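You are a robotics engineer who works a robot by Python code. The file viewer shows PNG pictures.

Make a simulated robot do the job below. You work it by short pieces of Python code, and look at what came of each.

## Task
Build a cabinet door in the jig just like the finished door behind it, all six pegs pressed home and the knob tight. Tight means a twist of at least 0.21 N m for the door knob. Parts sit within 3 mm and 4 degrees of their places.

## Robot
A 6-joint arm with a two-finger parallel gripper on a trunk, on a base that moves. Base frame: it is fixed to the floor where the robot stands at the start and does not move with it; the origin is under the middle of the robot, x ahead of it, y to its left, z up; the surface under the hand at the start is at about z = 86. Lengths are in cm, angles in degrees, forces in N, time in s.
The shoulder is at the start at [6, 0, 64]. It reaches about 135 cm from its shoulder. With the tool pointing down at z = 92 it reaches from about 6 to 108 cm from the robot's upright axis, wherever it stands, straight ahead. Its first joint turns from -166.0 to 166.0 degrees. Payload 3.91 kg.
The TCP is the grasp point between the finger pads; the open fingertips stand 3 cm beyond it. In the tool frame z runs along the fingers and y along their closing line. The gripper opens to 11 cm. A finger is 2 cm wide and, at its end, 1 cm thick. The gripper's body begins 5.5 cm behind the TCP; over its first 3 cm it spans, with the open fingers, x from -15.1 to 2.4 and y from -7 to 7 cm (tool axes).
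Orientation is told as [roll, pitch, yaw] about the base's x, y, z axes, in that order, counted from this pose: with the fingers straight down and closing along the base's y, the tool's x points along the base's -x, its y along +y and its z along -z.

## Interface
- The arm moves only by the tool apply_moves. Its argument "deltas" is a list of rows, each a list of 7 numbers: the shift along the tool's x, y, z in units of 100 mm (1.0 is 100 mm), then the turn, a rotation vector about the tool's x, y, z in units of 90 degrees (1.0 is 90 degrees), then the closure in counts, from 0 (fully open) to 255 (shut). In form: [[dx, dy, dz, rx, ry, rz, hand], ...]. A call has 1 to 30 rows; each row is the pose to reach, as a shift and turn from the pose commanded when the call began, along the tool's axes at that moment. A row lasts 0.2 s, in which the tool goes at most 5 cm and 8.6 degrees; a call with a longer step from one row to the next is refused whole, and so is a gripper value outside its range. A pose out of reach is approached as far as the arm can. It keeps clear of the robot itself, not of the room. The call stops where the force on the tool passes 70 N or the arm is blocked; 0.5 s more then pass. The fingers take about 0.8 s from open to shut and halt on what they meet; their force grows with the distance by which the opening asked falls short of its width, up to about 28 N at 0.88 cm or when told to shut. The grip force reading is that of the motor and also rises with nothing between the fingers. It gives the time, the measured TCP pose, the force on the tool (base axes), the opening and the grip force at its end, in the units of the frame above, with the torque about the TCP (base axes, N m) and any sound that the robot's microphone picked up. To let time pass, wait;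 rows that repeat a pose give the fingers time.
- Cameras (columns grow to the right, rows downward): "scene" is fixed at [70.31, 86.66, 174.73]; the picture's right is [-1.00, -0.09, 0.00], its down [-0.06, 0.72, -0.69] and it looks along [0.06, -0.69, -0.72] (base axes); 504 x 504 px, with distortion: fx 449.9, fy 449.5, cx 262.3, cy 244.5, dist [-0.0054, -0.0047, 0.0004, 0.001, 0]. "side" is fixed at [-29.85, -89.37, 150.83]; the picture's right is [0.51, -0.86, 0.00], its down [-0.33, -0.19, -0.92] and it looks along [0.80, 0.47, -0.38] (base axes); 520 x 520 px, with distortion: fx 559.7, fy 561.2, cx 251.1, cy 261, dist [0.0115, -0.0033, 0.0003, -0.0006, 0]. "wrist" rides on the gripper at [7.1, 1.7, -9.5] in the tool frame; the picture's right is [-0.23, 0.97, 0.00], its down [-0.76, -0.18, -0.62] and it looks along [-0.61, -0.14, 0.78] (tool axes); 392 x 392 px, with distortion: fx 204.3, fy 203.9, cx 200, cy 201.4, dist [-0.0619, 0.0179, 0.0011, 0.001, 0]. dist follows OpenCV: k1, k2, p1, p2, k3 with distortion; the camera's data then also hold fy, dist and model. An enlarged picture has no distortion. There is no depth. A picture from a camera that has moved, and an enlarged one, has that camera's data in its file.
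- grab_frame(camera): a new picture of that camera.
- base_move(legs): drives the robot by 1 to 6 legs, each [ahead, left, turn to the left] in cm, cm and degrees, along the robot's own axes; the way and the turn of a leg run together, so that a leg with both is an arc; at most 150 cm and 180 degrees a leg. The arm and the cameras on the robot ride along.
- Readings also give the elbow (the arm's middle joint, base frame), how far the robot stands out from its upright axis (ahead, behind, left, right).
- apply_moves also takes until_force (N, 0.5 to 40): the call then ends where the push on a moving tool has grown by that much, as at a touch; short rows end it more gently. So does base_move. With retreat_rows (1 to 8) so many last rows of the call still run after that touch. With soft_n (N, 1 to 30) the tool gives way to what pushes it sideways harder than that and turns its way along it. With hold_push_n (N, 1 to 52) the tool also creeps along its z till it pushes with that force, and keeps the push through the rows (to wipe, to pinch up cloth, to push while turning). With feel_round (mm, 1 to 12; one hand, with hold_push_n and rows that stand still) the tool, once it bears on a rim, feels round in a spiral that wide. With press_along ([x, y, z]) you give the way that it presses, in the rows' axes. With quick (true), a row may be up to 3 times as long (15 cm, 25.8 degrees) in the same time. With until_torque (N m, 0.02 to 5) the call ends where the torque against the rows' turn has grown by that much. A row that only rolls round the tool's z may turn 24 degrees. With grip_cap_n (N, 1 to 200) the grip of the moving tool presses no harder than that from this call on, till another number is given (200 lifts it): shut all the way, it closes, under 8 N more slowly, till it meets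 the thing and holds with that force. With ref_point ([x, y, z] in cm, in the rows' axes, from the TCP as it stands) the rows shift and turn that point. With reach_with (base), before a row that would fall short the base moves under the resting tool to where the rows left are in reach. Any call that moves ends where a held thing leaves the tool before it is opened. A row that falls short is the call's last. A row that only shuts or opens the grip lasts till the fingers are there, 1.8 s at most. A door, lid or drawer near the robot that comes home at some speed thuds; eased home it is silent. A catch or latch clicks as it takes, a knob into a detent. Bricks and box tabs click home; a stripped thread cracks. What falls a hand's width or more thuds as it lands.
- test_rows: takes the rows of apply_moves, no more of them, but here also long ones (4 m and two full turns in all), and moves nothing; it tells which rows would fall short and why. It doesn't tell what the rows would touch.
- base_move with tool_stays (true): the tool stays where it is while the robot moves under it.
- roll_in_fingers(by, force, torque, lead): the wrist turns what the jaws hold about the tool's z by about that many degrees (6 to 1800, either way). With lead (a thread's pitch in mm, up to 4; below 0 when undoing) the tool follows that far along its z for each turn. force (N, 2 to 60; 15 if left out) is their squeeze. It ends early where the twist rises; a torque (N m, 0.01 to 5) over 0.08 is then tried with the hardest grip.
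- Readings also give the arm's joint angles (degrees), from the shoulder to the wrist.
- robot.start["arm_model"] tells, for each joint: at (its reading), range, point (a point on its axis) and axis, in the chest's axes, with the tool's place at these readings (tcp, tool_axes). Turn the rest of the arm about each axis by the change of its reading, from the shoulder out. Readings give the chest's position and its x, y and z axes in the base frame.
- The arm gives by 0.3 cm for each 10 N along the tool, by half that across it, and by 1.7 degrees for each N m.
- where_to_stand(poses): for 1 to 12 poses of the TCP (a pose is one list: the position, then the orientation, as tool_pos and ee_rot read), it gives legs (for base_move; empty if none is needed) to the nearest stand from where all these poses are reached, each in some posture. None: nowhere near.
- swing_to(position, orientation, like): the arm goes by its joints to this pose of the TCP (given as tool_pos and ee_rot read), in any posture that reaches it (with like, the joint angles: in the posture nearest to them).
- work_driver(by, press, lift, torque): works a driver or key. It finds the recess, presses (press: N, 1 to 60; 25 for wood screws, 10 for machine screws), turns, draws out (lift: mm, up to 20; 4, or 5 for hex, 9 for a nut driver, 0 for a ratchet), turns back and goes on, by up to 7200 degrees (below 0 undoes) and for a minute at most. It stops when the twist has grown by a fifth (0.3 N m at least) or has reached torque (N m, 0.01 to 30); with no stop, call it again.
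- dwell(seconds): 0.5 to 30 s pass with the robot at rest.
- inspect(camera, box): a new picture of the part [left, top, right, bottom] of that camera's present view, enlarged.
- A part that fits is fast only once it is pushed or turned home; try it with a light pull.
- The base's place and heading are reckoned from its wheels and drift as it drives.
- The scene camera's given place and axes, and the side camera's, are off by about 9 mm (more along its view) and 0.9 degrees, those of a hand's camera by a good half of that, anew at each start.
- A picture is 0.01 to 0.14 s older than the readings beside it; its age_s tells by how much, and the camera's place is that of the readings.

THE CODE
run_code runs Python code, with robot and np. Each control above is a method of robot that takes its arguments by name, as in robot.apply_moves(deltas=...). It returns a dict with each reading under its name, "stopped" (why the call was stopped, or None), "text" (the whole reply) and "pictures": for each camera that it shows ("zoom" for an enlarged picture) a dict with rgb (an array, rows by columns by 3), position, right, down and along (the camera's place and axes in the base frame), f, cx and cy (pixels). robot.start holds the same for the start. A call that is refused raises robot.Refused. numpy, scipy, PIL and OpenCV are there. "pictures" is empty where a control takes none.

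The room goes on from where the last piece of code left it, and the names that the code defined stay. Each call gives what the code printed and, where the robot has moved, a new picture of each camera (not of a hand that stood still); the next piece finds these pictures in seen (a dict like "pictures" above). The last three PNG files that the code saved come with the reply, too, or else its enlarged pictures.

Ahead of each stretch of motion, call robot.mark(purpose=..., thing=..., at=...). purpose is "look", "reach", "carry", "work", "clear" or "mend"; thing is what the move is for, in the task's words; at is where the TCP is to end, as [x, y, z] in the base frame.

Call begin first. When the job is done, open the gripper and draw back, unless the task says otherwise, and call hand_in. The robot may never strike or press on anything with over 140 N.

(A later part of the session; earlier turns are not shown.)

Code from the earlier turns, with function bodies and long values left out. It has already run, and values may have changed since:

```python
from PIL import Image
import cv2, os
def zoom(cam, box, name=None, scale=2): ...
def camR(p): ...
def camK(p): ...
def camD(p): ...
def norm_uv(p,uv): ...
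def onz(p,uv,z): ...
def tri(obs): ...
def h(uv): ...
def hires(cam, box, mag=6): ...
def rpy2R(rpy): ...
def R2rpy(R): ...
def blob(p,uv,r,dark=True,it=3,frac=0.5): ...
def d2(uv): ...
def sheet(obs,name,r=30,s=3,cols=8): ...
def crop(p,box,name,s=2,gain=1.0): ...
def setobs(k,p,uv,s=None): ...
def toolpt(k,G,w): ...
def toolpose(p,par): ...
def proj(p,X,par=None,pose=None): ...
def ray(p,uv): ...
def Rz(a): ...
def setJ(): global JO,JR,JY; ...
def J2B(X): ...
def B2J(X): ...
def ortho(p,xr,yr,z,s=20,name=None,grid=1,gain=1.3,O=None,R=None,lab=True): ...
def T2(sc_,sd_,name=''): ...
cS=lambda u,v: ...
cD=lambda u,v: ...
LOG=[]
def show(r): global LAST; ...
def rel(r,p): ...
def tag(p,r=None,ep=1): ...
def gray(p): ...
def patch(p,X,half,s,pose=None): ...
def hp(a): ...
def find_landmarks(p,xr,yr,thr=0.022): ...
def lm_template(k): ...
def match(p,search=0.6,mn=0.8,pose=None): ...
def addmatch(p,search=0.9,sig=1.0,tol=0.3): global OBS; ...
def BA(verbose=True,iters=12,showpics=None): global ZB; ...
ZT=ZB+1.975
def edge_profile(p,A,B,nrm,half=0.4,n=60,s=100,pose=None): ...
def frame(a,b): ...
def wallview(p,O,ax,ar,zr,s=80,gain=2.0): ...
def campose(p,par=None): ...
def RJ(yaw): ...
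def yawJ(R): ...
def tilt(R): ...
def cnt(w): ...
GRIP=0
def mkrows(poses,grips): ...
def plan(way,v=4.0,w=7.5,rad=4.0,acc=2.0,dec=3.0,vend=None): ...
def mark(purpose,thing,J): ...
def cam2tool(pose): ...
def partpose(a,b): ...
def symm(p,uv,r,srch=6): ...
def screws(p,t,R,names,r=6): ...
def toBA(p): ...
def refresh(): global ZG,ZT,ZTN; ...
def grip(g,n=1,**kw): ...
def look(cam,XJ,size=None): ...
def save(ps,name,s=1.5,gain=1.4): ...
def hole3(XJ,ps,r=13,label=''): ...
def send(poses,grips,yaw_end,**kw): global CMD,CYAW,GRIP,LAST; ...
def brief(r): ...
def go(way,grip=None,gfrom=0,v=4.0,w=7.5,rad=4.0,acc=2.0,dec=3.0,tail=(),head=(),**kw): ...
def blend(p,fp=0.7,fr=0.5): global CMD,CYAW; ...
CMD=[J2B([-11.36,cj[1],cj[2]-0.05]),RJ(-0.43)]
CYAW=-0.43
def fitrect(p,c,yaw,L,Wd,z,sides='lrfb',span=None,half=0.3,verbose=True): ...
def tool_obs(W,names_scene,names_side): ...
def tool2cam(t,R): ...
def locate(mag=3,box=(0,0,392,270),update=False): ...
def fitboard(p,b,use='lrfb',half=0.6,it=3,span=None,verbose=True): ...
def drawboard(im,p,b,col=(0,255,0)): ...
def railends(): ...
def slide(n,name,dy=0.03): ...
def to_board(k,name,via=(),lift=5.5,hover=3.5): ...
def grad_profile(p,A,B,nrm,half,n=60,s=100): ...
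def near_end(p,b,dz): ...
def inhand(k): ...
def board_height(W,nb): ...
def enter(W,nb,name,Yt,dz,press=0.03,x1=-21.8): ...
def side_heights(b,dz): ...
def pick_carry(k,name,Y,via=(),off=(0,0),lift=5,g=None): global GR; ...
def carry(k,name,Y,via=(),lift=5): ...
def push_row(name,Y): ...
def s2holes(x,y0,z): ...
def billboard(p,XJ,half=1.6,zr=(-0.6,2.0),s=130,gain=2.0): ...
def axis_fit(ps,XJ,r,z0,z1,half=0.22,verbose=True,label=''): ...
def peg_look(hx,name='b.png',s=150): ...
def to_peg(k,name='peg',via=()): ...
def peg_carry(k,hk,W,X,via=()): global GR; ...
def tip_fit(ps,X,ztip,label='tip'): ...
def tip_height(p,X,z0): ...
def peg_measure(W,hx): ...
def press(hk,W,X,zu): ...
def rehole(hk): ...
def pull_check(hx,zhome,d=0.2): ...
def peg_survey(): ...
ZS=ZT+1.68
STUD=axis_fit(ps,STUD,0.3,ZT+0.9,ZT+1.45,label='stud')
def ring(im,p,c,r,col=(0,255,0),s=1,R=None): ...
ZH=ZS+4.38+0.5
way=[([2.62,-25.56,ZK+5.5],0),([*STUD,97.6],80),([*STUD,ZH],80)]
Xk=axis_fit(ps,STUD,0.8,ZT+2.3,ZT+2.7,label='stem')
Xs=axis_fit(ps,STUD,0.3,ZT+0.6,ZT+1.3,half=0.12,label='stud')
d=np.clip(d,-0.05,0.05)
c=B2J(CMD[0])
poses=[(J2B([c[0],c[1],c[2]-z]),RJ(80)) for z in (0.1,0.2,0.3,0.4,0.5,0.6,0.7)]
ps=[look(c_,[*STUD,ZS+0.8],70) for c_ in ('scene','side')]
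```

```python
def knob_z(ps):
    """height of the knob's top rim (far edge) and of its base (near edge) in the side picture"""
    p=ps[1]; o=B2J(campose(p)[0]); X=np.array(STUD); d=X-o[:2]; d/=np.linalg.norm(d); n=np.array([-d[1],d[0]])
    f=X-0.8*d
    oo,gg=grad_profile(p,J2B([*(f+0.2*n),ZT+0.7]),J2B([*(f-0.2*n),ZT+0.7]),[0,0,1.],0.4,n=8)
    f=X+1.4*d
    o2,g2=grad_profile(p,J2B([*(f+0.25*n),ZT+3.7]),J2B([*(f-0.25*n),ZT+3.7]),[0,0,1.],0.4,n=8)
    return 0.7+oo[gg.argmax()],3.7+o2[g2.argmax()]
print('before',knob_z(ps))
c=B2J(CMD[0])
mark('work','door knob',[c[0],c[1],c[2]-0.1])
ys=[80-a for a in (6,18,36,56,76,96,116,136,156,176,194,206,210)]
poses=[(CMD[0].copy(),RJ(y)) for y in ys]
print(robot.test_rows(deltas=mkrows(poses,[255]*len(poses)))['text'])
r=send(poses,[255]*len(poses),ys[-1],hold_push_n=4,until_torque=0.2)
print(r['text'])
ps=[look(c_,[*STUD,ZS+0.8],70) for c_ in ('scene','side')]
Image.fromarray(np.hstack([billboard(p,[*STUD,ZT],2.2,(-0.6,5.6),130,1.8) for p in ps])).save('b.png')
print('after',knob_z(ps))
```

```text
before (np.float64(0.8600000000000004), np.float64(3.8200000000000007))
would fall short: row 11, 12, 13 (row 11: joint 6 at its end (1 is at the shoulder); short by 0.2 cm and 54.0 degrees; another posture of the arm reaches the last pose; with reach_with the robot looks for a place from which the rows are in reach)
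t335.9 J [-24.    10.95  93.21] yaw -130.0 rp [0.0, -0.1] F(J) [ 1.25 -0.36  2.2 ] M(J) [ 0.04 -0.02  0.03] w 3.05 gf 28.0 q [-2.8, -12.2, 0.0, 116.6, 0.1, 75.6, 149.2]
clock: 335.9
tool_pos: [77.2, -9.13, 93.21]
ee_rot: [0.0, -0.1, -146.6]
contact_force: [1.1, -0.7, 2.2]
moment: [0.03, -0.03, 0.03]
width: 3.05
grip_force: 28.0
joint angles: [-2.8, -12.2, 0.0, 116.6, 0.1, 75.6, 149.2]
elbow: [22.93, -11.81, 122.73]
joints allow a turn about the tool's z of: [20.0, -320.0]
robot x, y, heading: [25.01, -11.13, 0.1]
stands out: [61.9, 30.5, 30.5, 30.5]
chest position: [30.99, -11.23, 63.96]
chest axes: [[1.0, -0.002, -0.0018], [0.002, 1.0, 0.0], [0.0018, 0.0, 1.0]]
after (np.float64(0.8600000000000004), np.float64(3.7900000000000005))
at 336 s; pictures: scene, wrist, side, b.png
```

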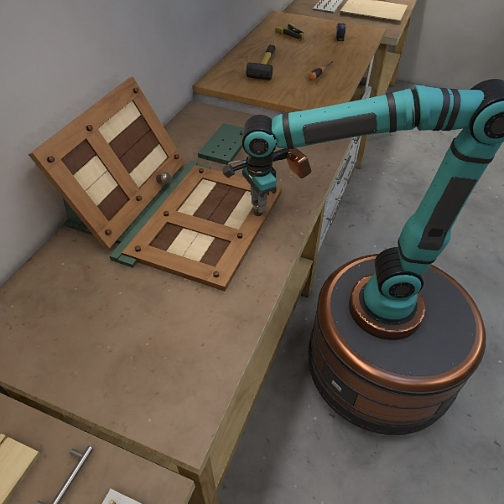

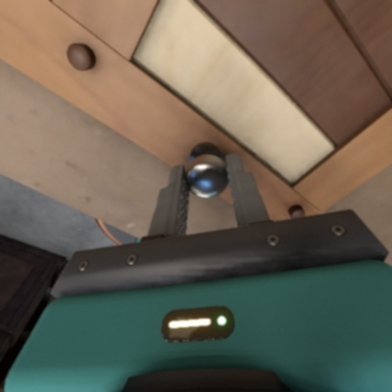

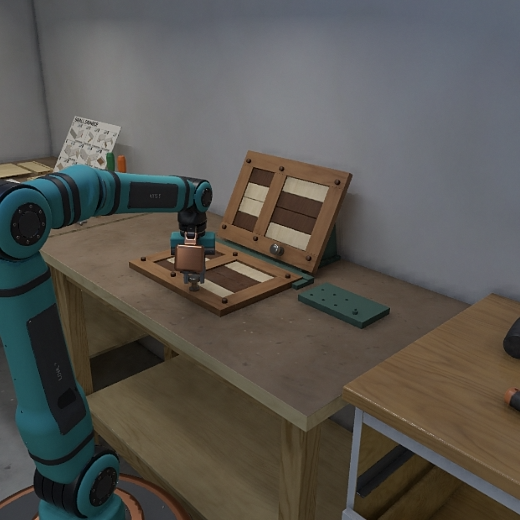

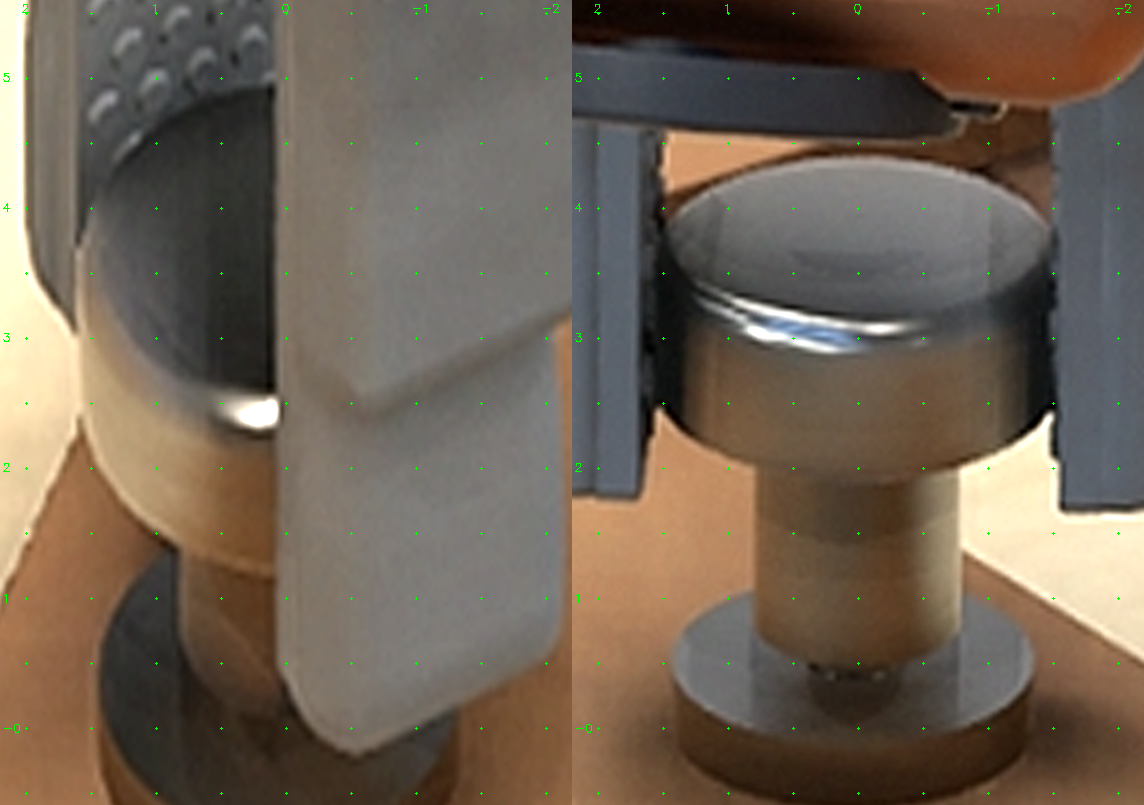

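```python
def sync(r,yaw_hint=None):
    global CMD,CYAW,GRIP,LAST
    LAST=r; LOG.append({k:v for k,v in r.items() if k!='pictures'})
    CMD=[np.array(r['tool_pos'],float),rpy2R(r['ee_rot'])]
    y=yawJ(CMD[1]); yh=80-(r['joint angles'][6]+60.6); CYAW=y+360*round((yh-y)/360); GRIP=cnt(r['width'])
c=B2J(CMD[0])
mark('work','door knob',[c[0],c[1],c[2]-0.35])
r=robot.roll_in_fingers(by=1800,force=15,torque=0.3,lead=1.0)
print(r['text']); sync(r); brief(r); print(CYAW,GRIP)
ps=[look(c_,[*STUD,ZS+0.8],70) for c_ in ('scene','side')]
save(ps,'a.png')
Image.fromarray(np.hstack([billboard(p,[*STUD,ZT],2.2,(-0.6,5.6),130,1.8) for p in ps])).save('b.png')
print('after',knob_z(ps))
```

```text
clock: 402.4
tool_pos: [77.09, -9.15, 92.62]
ee_rot: [0.1, 0.1, -146.4]
contact_force: [-0.4, 1.0, 1.0]
mean force: [-0.58, -0.01, 0.15]
moment: [0.01, 0.0, 0.0]
width: 4.77
grip_force: 0.0
joint angles: [-2.7, -12.2, 0.0, 117.1, 0.0, 74.8, 149.0]
elbow: [22.93, -11.81, 122.73]
robot x, y, heading: [25.01, -11.13, 0.1]
stands out: [61.8, 30.5, 30.5, 30.5]
chest position: [31.0, -11.23, 63.96]
chest axes: [[1.0, -0.002, -0.002], [0.002, 1.0, 0.0], [0.002, 0.0, 1.0]]
fingers rolled: 1080.0
strokes: 7
t402.4 J [-24.1   10.9   92.62] yaw -129.8 rp [0.1, 0.1] F(J) [-0.67  0.84  1.  ] M(J) [0.01 0.   0.  ] w 4.77 gf 0.0 q [-2.7, -12.2, 0.0, 117.1, 0.0, 74.8, 149.0]
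   > mean force: [-0.58, -0.01, 0.15]
   > fingers rolled: 1080.0
   > strokes: 7
-129.83706309759725 144
after (np.float64(0.5400000000000001), np.float64(3.3200000000000003))
at 402 s; pictures: scene, wrist, side, a.png, b.png
```

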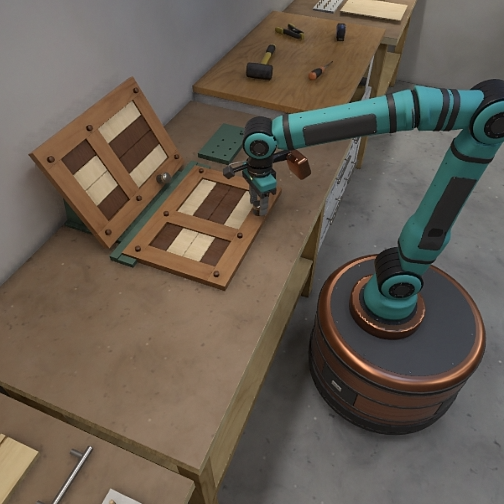

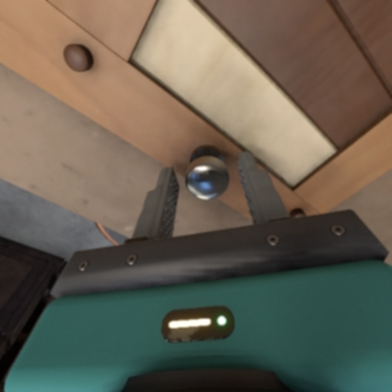

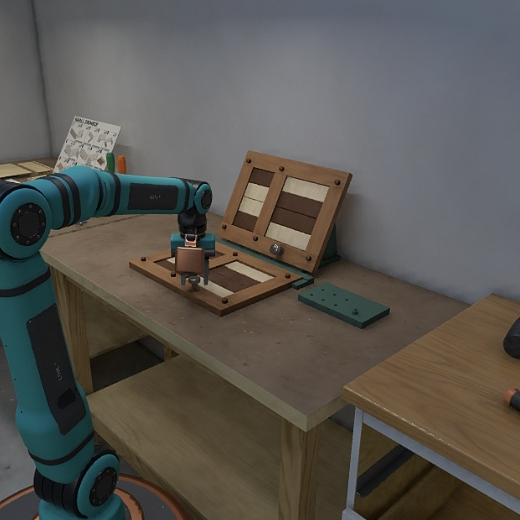

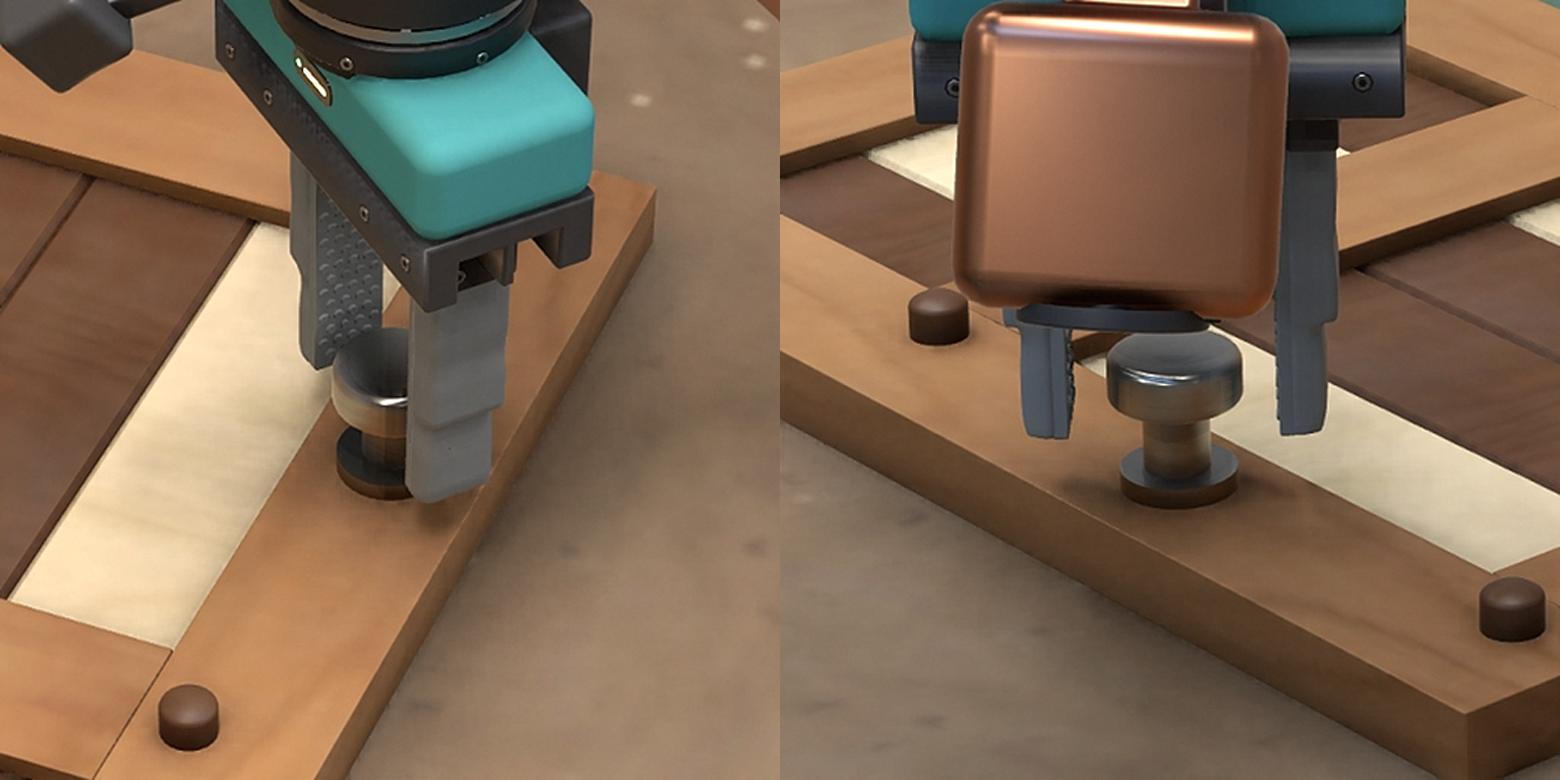

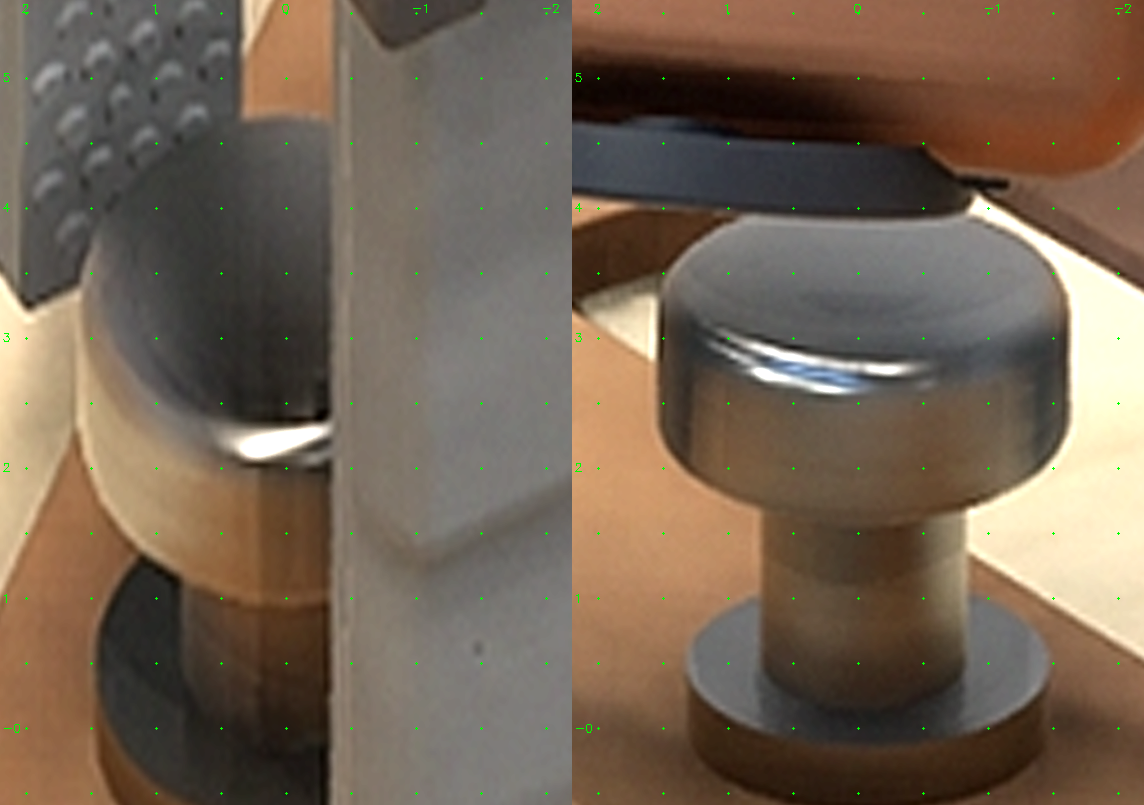

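```python
print({k:v for k,v in r.items() if k not in ('pictures','text')})
```

```text
{'stopped': None, 'clock': 402.4, 'tool_pos': [77.09, -9.15, 92.62], 'ee_rot': [0.1, 0.1, -146.4], 'contact_force': [-0.4, 1.0, 1.0], 'mean force': [-0.58, -0.01, 0.15], 'moment': [0.01, 0.0, 0.0], 'width': 4.77, 'grip_force': 0.0, 'joint angles': [-2.7, -12.2, 0.0, 117.1, 0.0, 74.8, 149.0], 'elbow': [22.93, -11.81, 122.73], 'robot x, y, heading': [25.01, -11.13, 0.1], 'stands out': [61.8, 30.5, 30.5, 30.5], 'chest position': [31.0, -11.23, 63.96], 'chest axes': [[1.0, -0.002, -0.002], [0.002, 1.0, 0.0], [0.002, 0.0, 1.0]], 'fingers rolled': 1080.0, 'strokes': 7}
at 402 s; pictures: none, as the robot has not moved
```

```python
c=B2J(CMD[0])
mark('work','door knob',[c[0],c[1],c[2]-0.05])
r=robot.roll_in_fingers(by=540,force=15,torque=0.3,lead=1.0)
print(r['text']); sync(r); brief(r); print(CYAW,GRIP,r['stopped'])
ps=[look(c_,[*STUD,ZS+0.8],70) for c_ in ('scene','side')]
save(ps,'a.png')
Image.fromarray(np.hstack([billboard(p,[*STUD,ZT],2.2,(-0.6,5.6),130,1.8) for p in ps])).save('b.png')
print('after',knob_z(ps))
```

```text
clock: 424.4
tool_pos: [77.06, -9.16, 92.59]
ee_rot: [0.2, 0.1, -98.1]
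contact_force: [-0.7, 0.1, -1.0]
mean force: [0.41, 0.15, 0.19]
moment: [0.04, 0.03, 0.01]
width: 4.78
grip_force: 0.0
joint angles: [-2.7, -12.3, 0.0, 117.2, 0.1, 74.7, 100.7]
elbow: [23.03, -11.71, 123.09]
robot x, y, heading: [25.01, -11.13, 0.1]
stands out: [58.1, 30.5, 30.5, 30.5]
chest position: [31.0, -11.23, 63.96]
chest axes: [[1.0, -0.002, -0.002], [0.002, 1.0, 0.0], [0.002, 0.0, 1.0]]
fingers rolled: 140.0
strokes: 3
stopped: the twist at the wrist rose to the torque asked for
t424.4 J [-24.13  10.88  92.59] yaw -81.5 rp [0.2, 0.1] F(J) [-0.7 -0.1 -1. ] M(J) [0.03 0.04 0.01] w 4.78 gf 0.0 q [-2.7, -12.3, 0.0, 117.2, 0.1, 74.7, 100.7]
   > mean force: [0.41, 0.15, 0.19]
   > fingers rolled: 140.0
   > strokes: 3
   > stopped: the twist at the wrist rose to the torque asked for
-81.53706309759725 144 the twist at the wrist rose to the torque asked for
after (np.float64(0.4700000000000001), np.float64(3.41))
at 424 s; pictures: scene, wrist, side, a.png, b.png
```

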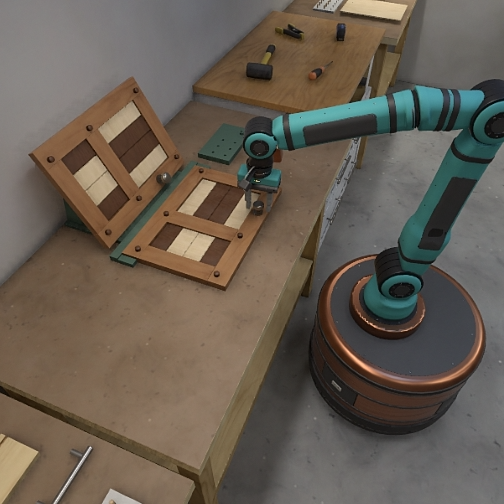

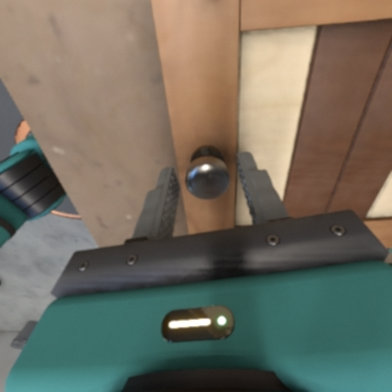

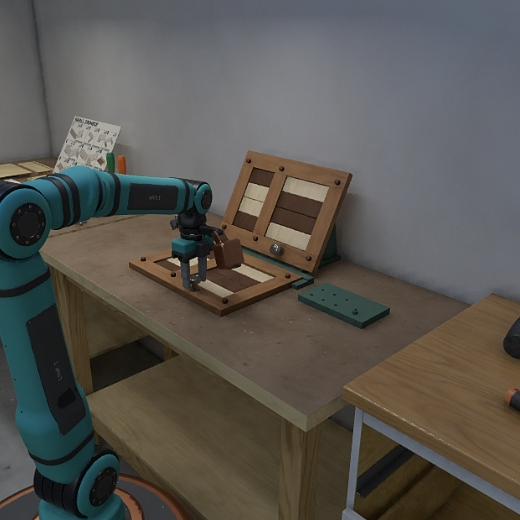

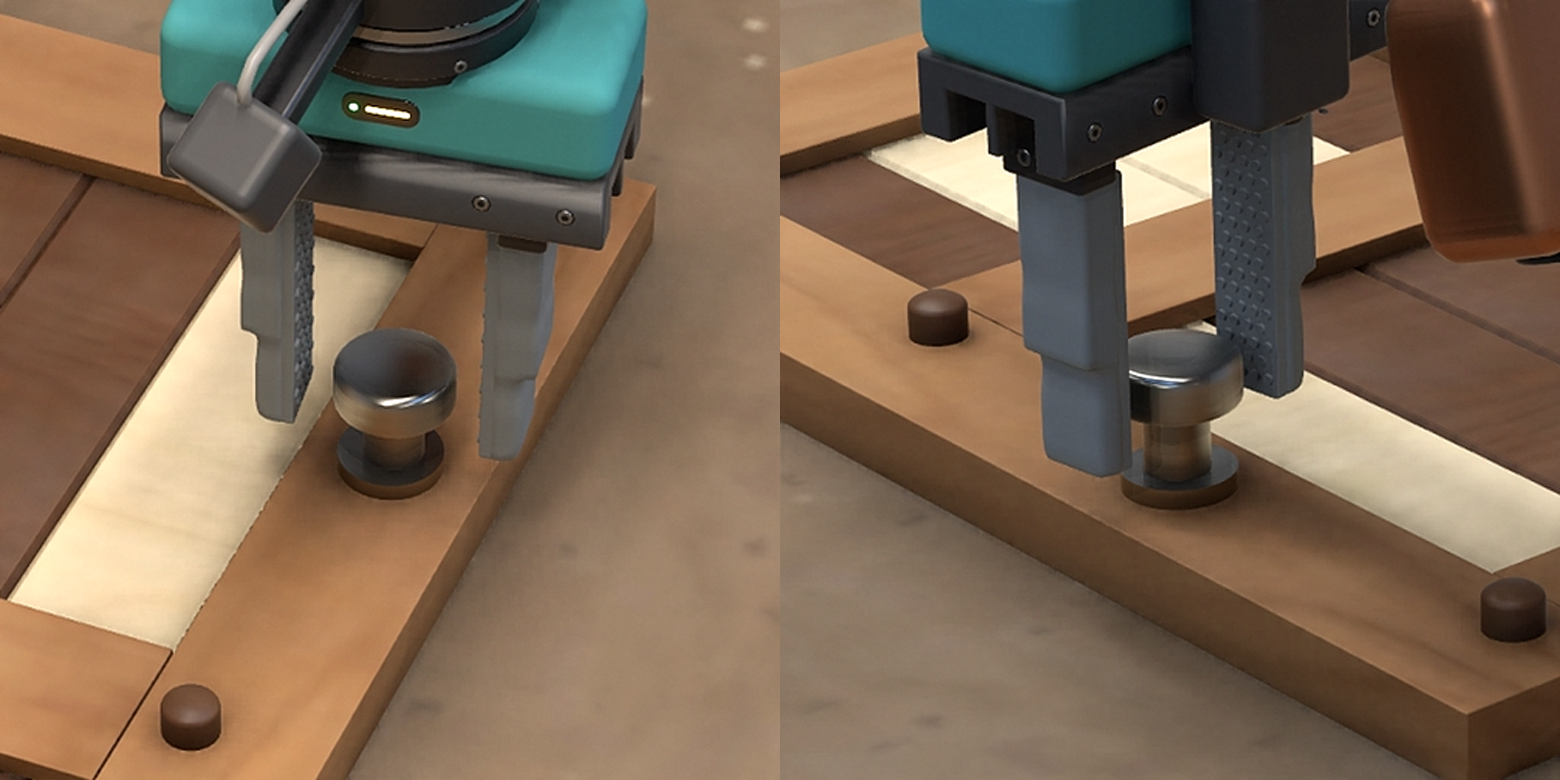

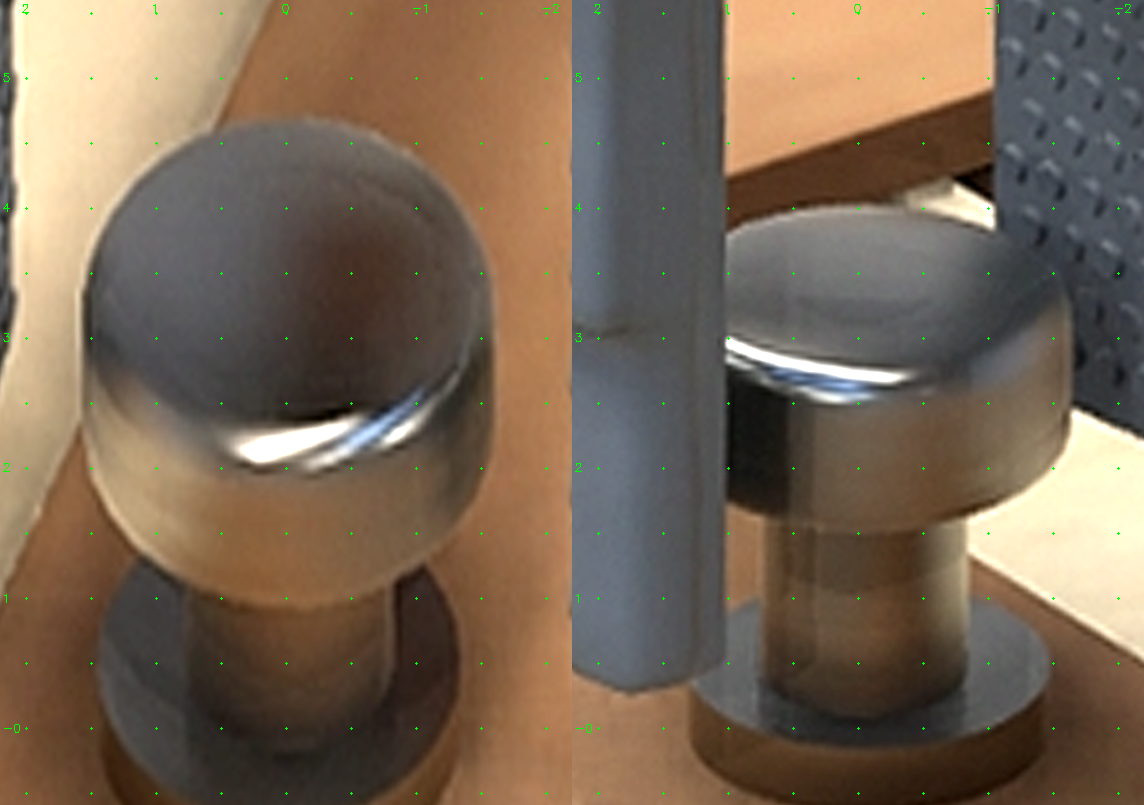

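```python
c=B2J(CMD[0]); y=CYAW
end=[c[0]-8,c[1]-3,c[2]+16]
mark('clear','door knob',end)
r=go([([c[0],c[1],c[2]+7],y),(end,y)],grip=0,gfrom=1,v=3.5,rad=3.0)
peg_survey()
pz=[dict(robot.inspect(camera='scene',box=[20,60,300,340])['pictures']['zoom']),dict(robot.inspect(camera='side',box=[120,130,370,380])['pictures']['zoom'])]
save(pz,'b.png',s=1.7,gain=1.4)
```

```text
t426.5 J [-31.77   7.98 108.5 ] yaw -81.6 rp [0.3, 0.1] F(J) [ 1.02 -0.63  0.1 ] M(J) [ 0.02 -0.03  0.03] w 10.97 gf 0.1 q [-2.4, -20.7, 0.0, 107.0, 0.1, 93.4, 100.5]
FR [ 0.07 -0.01] underside over stile top -0.01
FM [ 0.08 21.97] underside over stile top -0.01
FL [ 0.04 36.96] underside over stile top 0.02
NR [-22.89  -0.1 ] underside over stile top -0.01
NM [-22.95  21.88] underside over stile top 0.00
NL [-22.98  36.86] underside over stile top 0.01
at 426 s; pictures: scene, wrist, side, a.png, b.png
```

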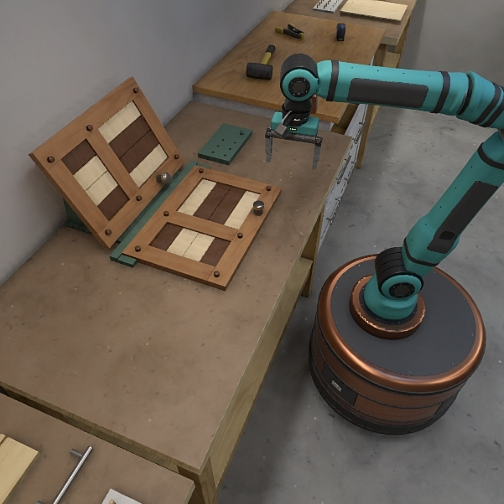

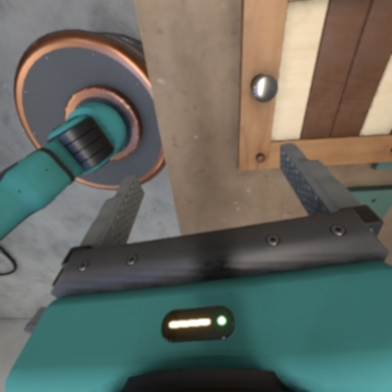

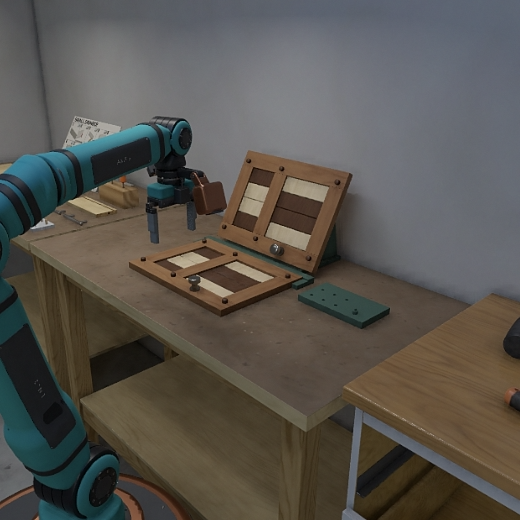

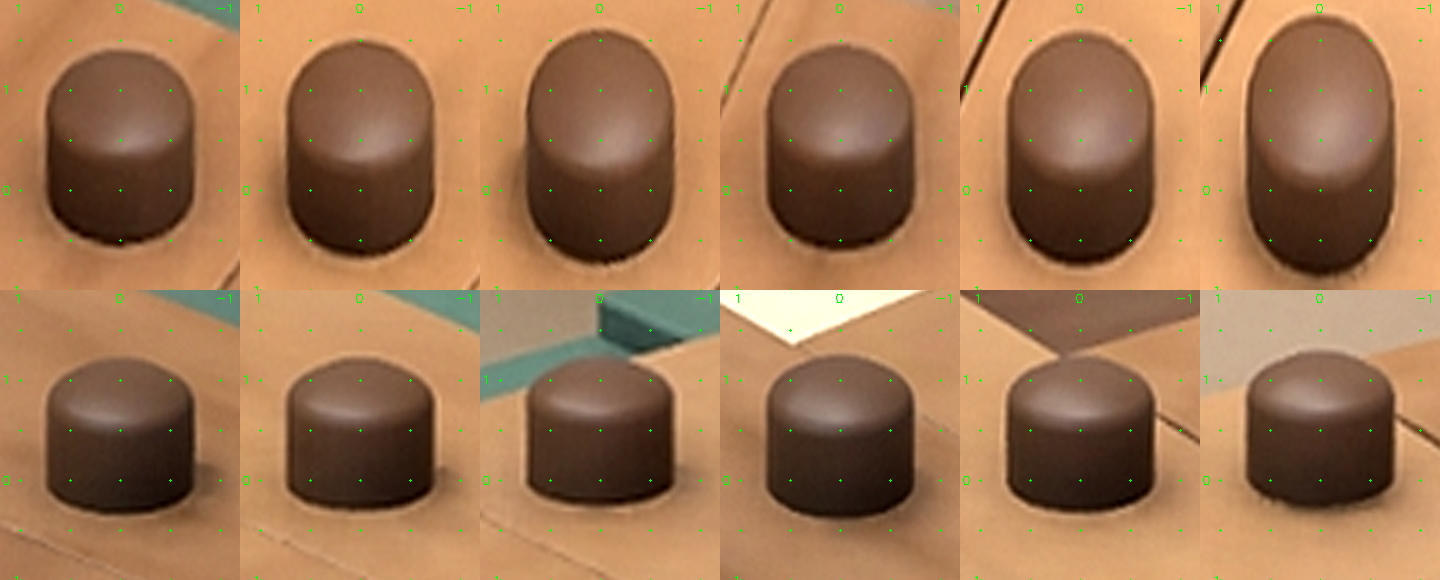

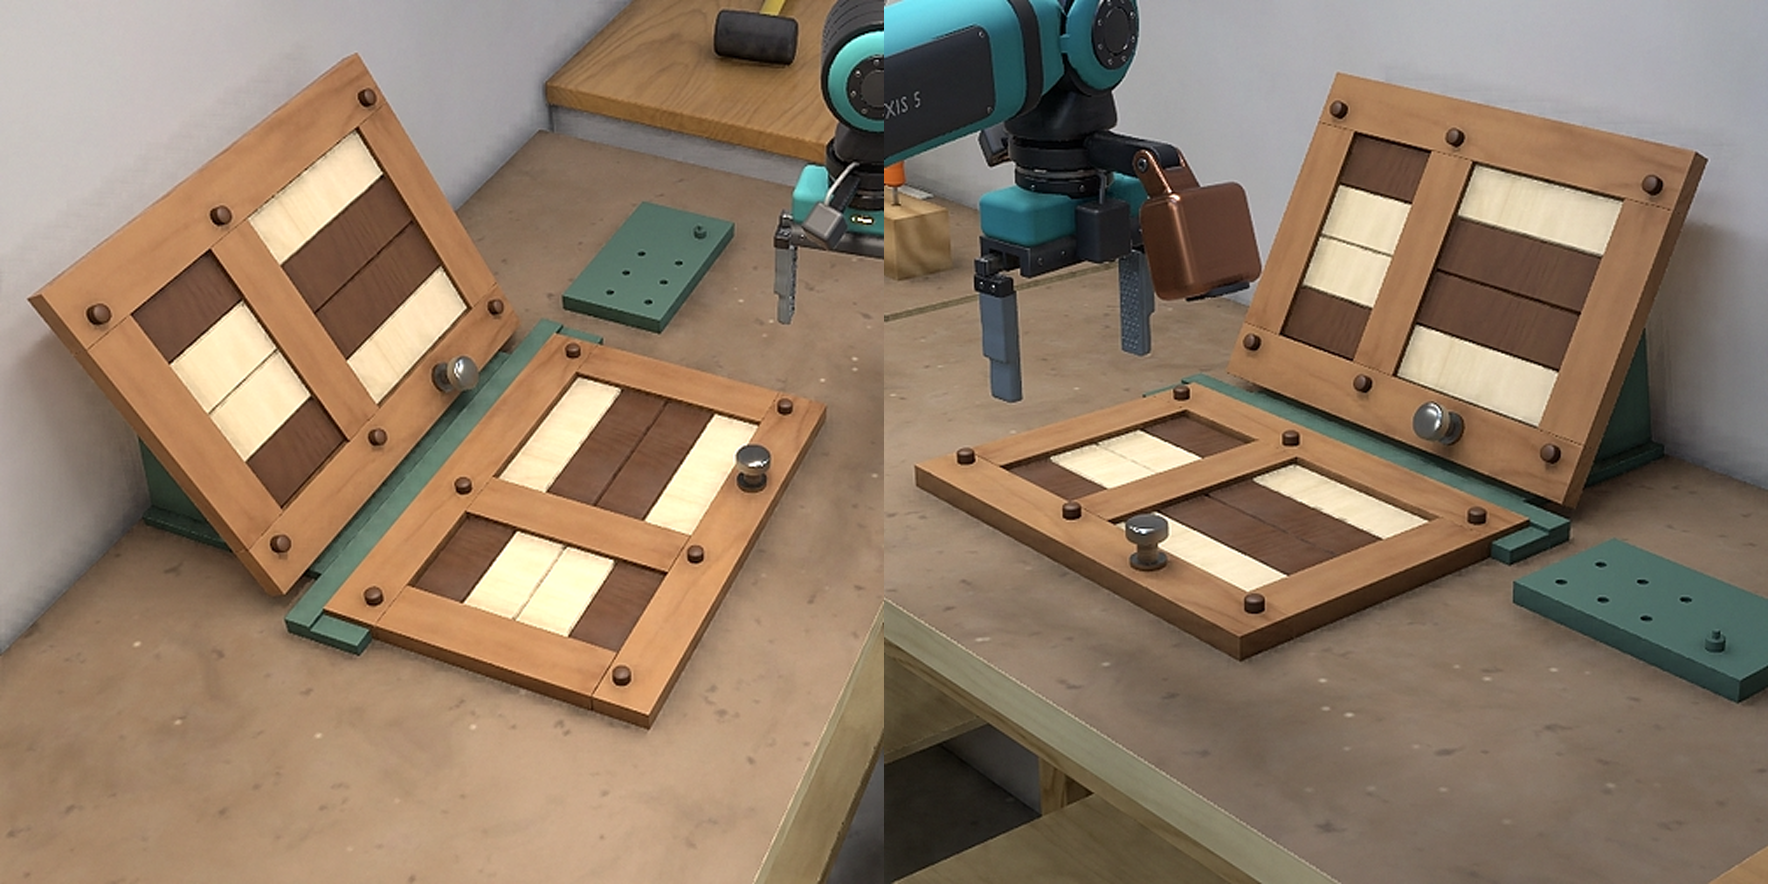

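```python
row1=[look('scene',[-20.5,36.9,ZT],56),look('scene',[-20.5,21.9,ZT],56),look('scene',[-20.5,0,ZT],56)]
row2=[look('scene',[-2.4,36.9,ZT],56),look('scene',[-2.4,21.9,ZT],56),look('scene',[-2.4,0,ZT],56)]
f=lambda ps:np.hstack([cv2.resize(np.clip(p['rgb']*1.4,0,255).astype(np.uint8),(480,480),interpolation=cv2.INTER_CUBIC) for p in ps])
Image.fromarray(np.vstack([f(row1),f(row2)])).save('a.png')
pk=[dict(robot.inspect(camera='side',box=[250,224,300,274])['pictures']['zoom']),look('side',[*STUD,ZT+1.5],50)]
save(pk,'b.png',s=1.2,gain=1.6)
```

```text
at 426 s; pictures: a.png, b.png
```

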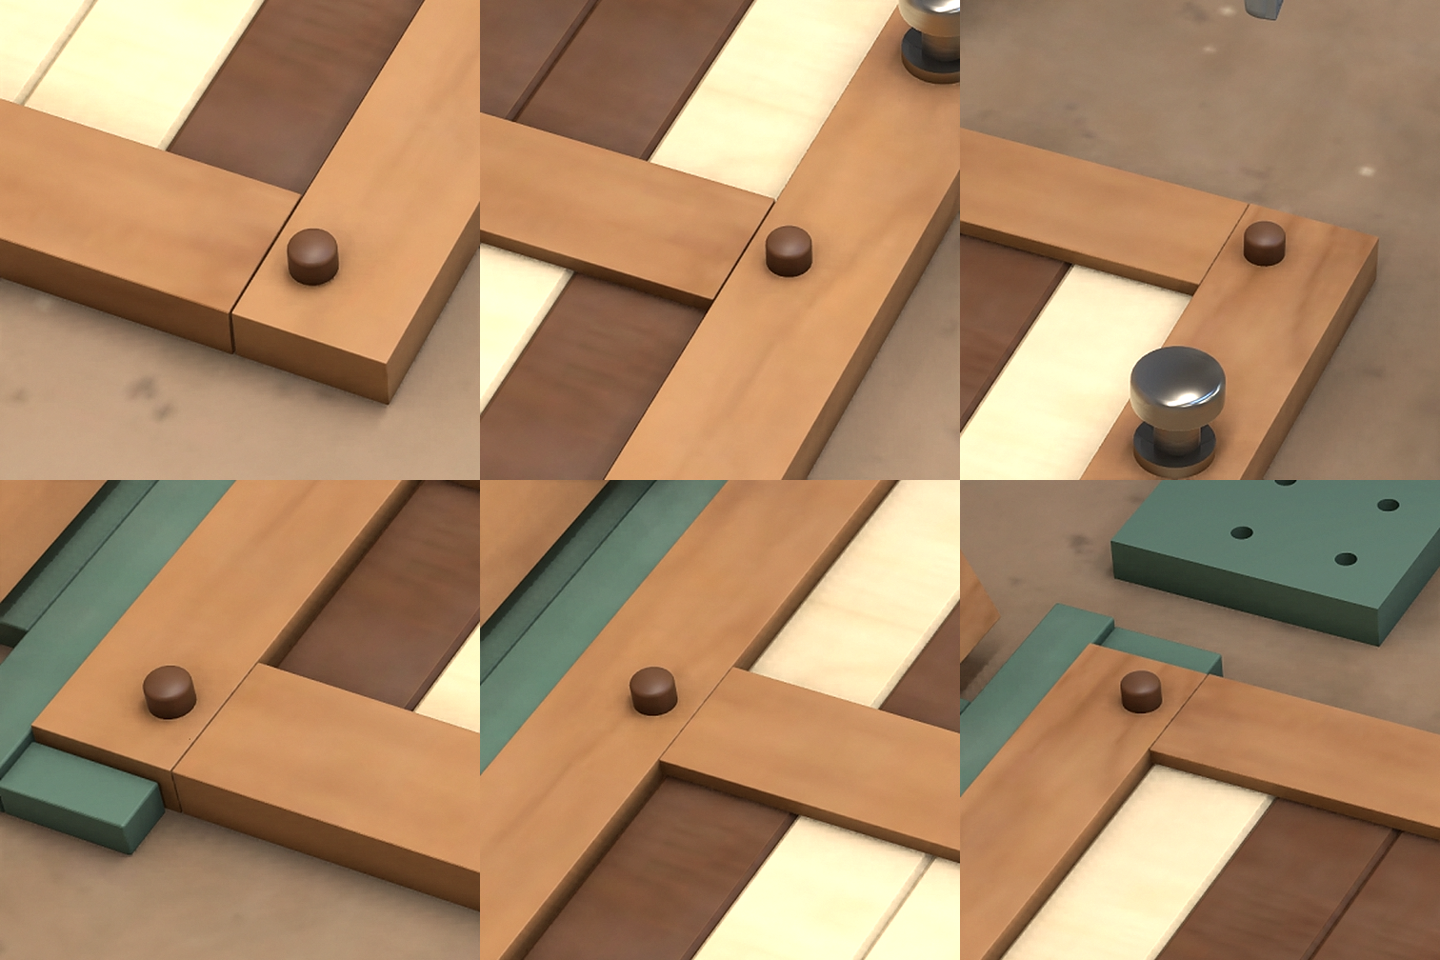

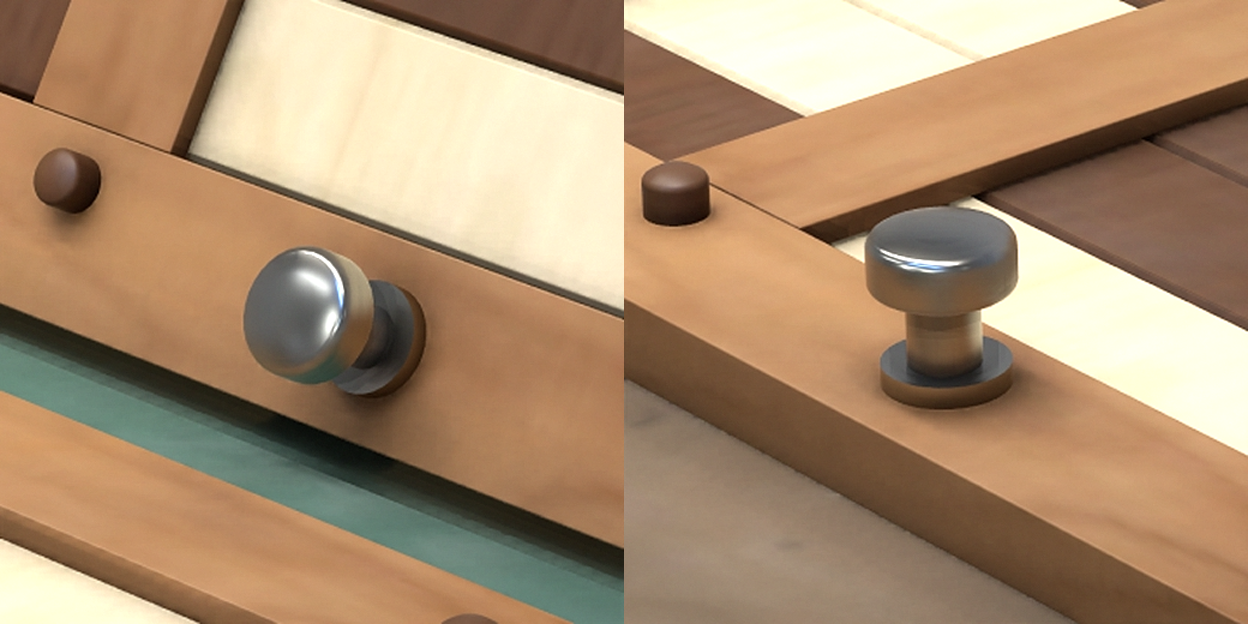

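Request:
hand_in()

```text
Handed in.
```

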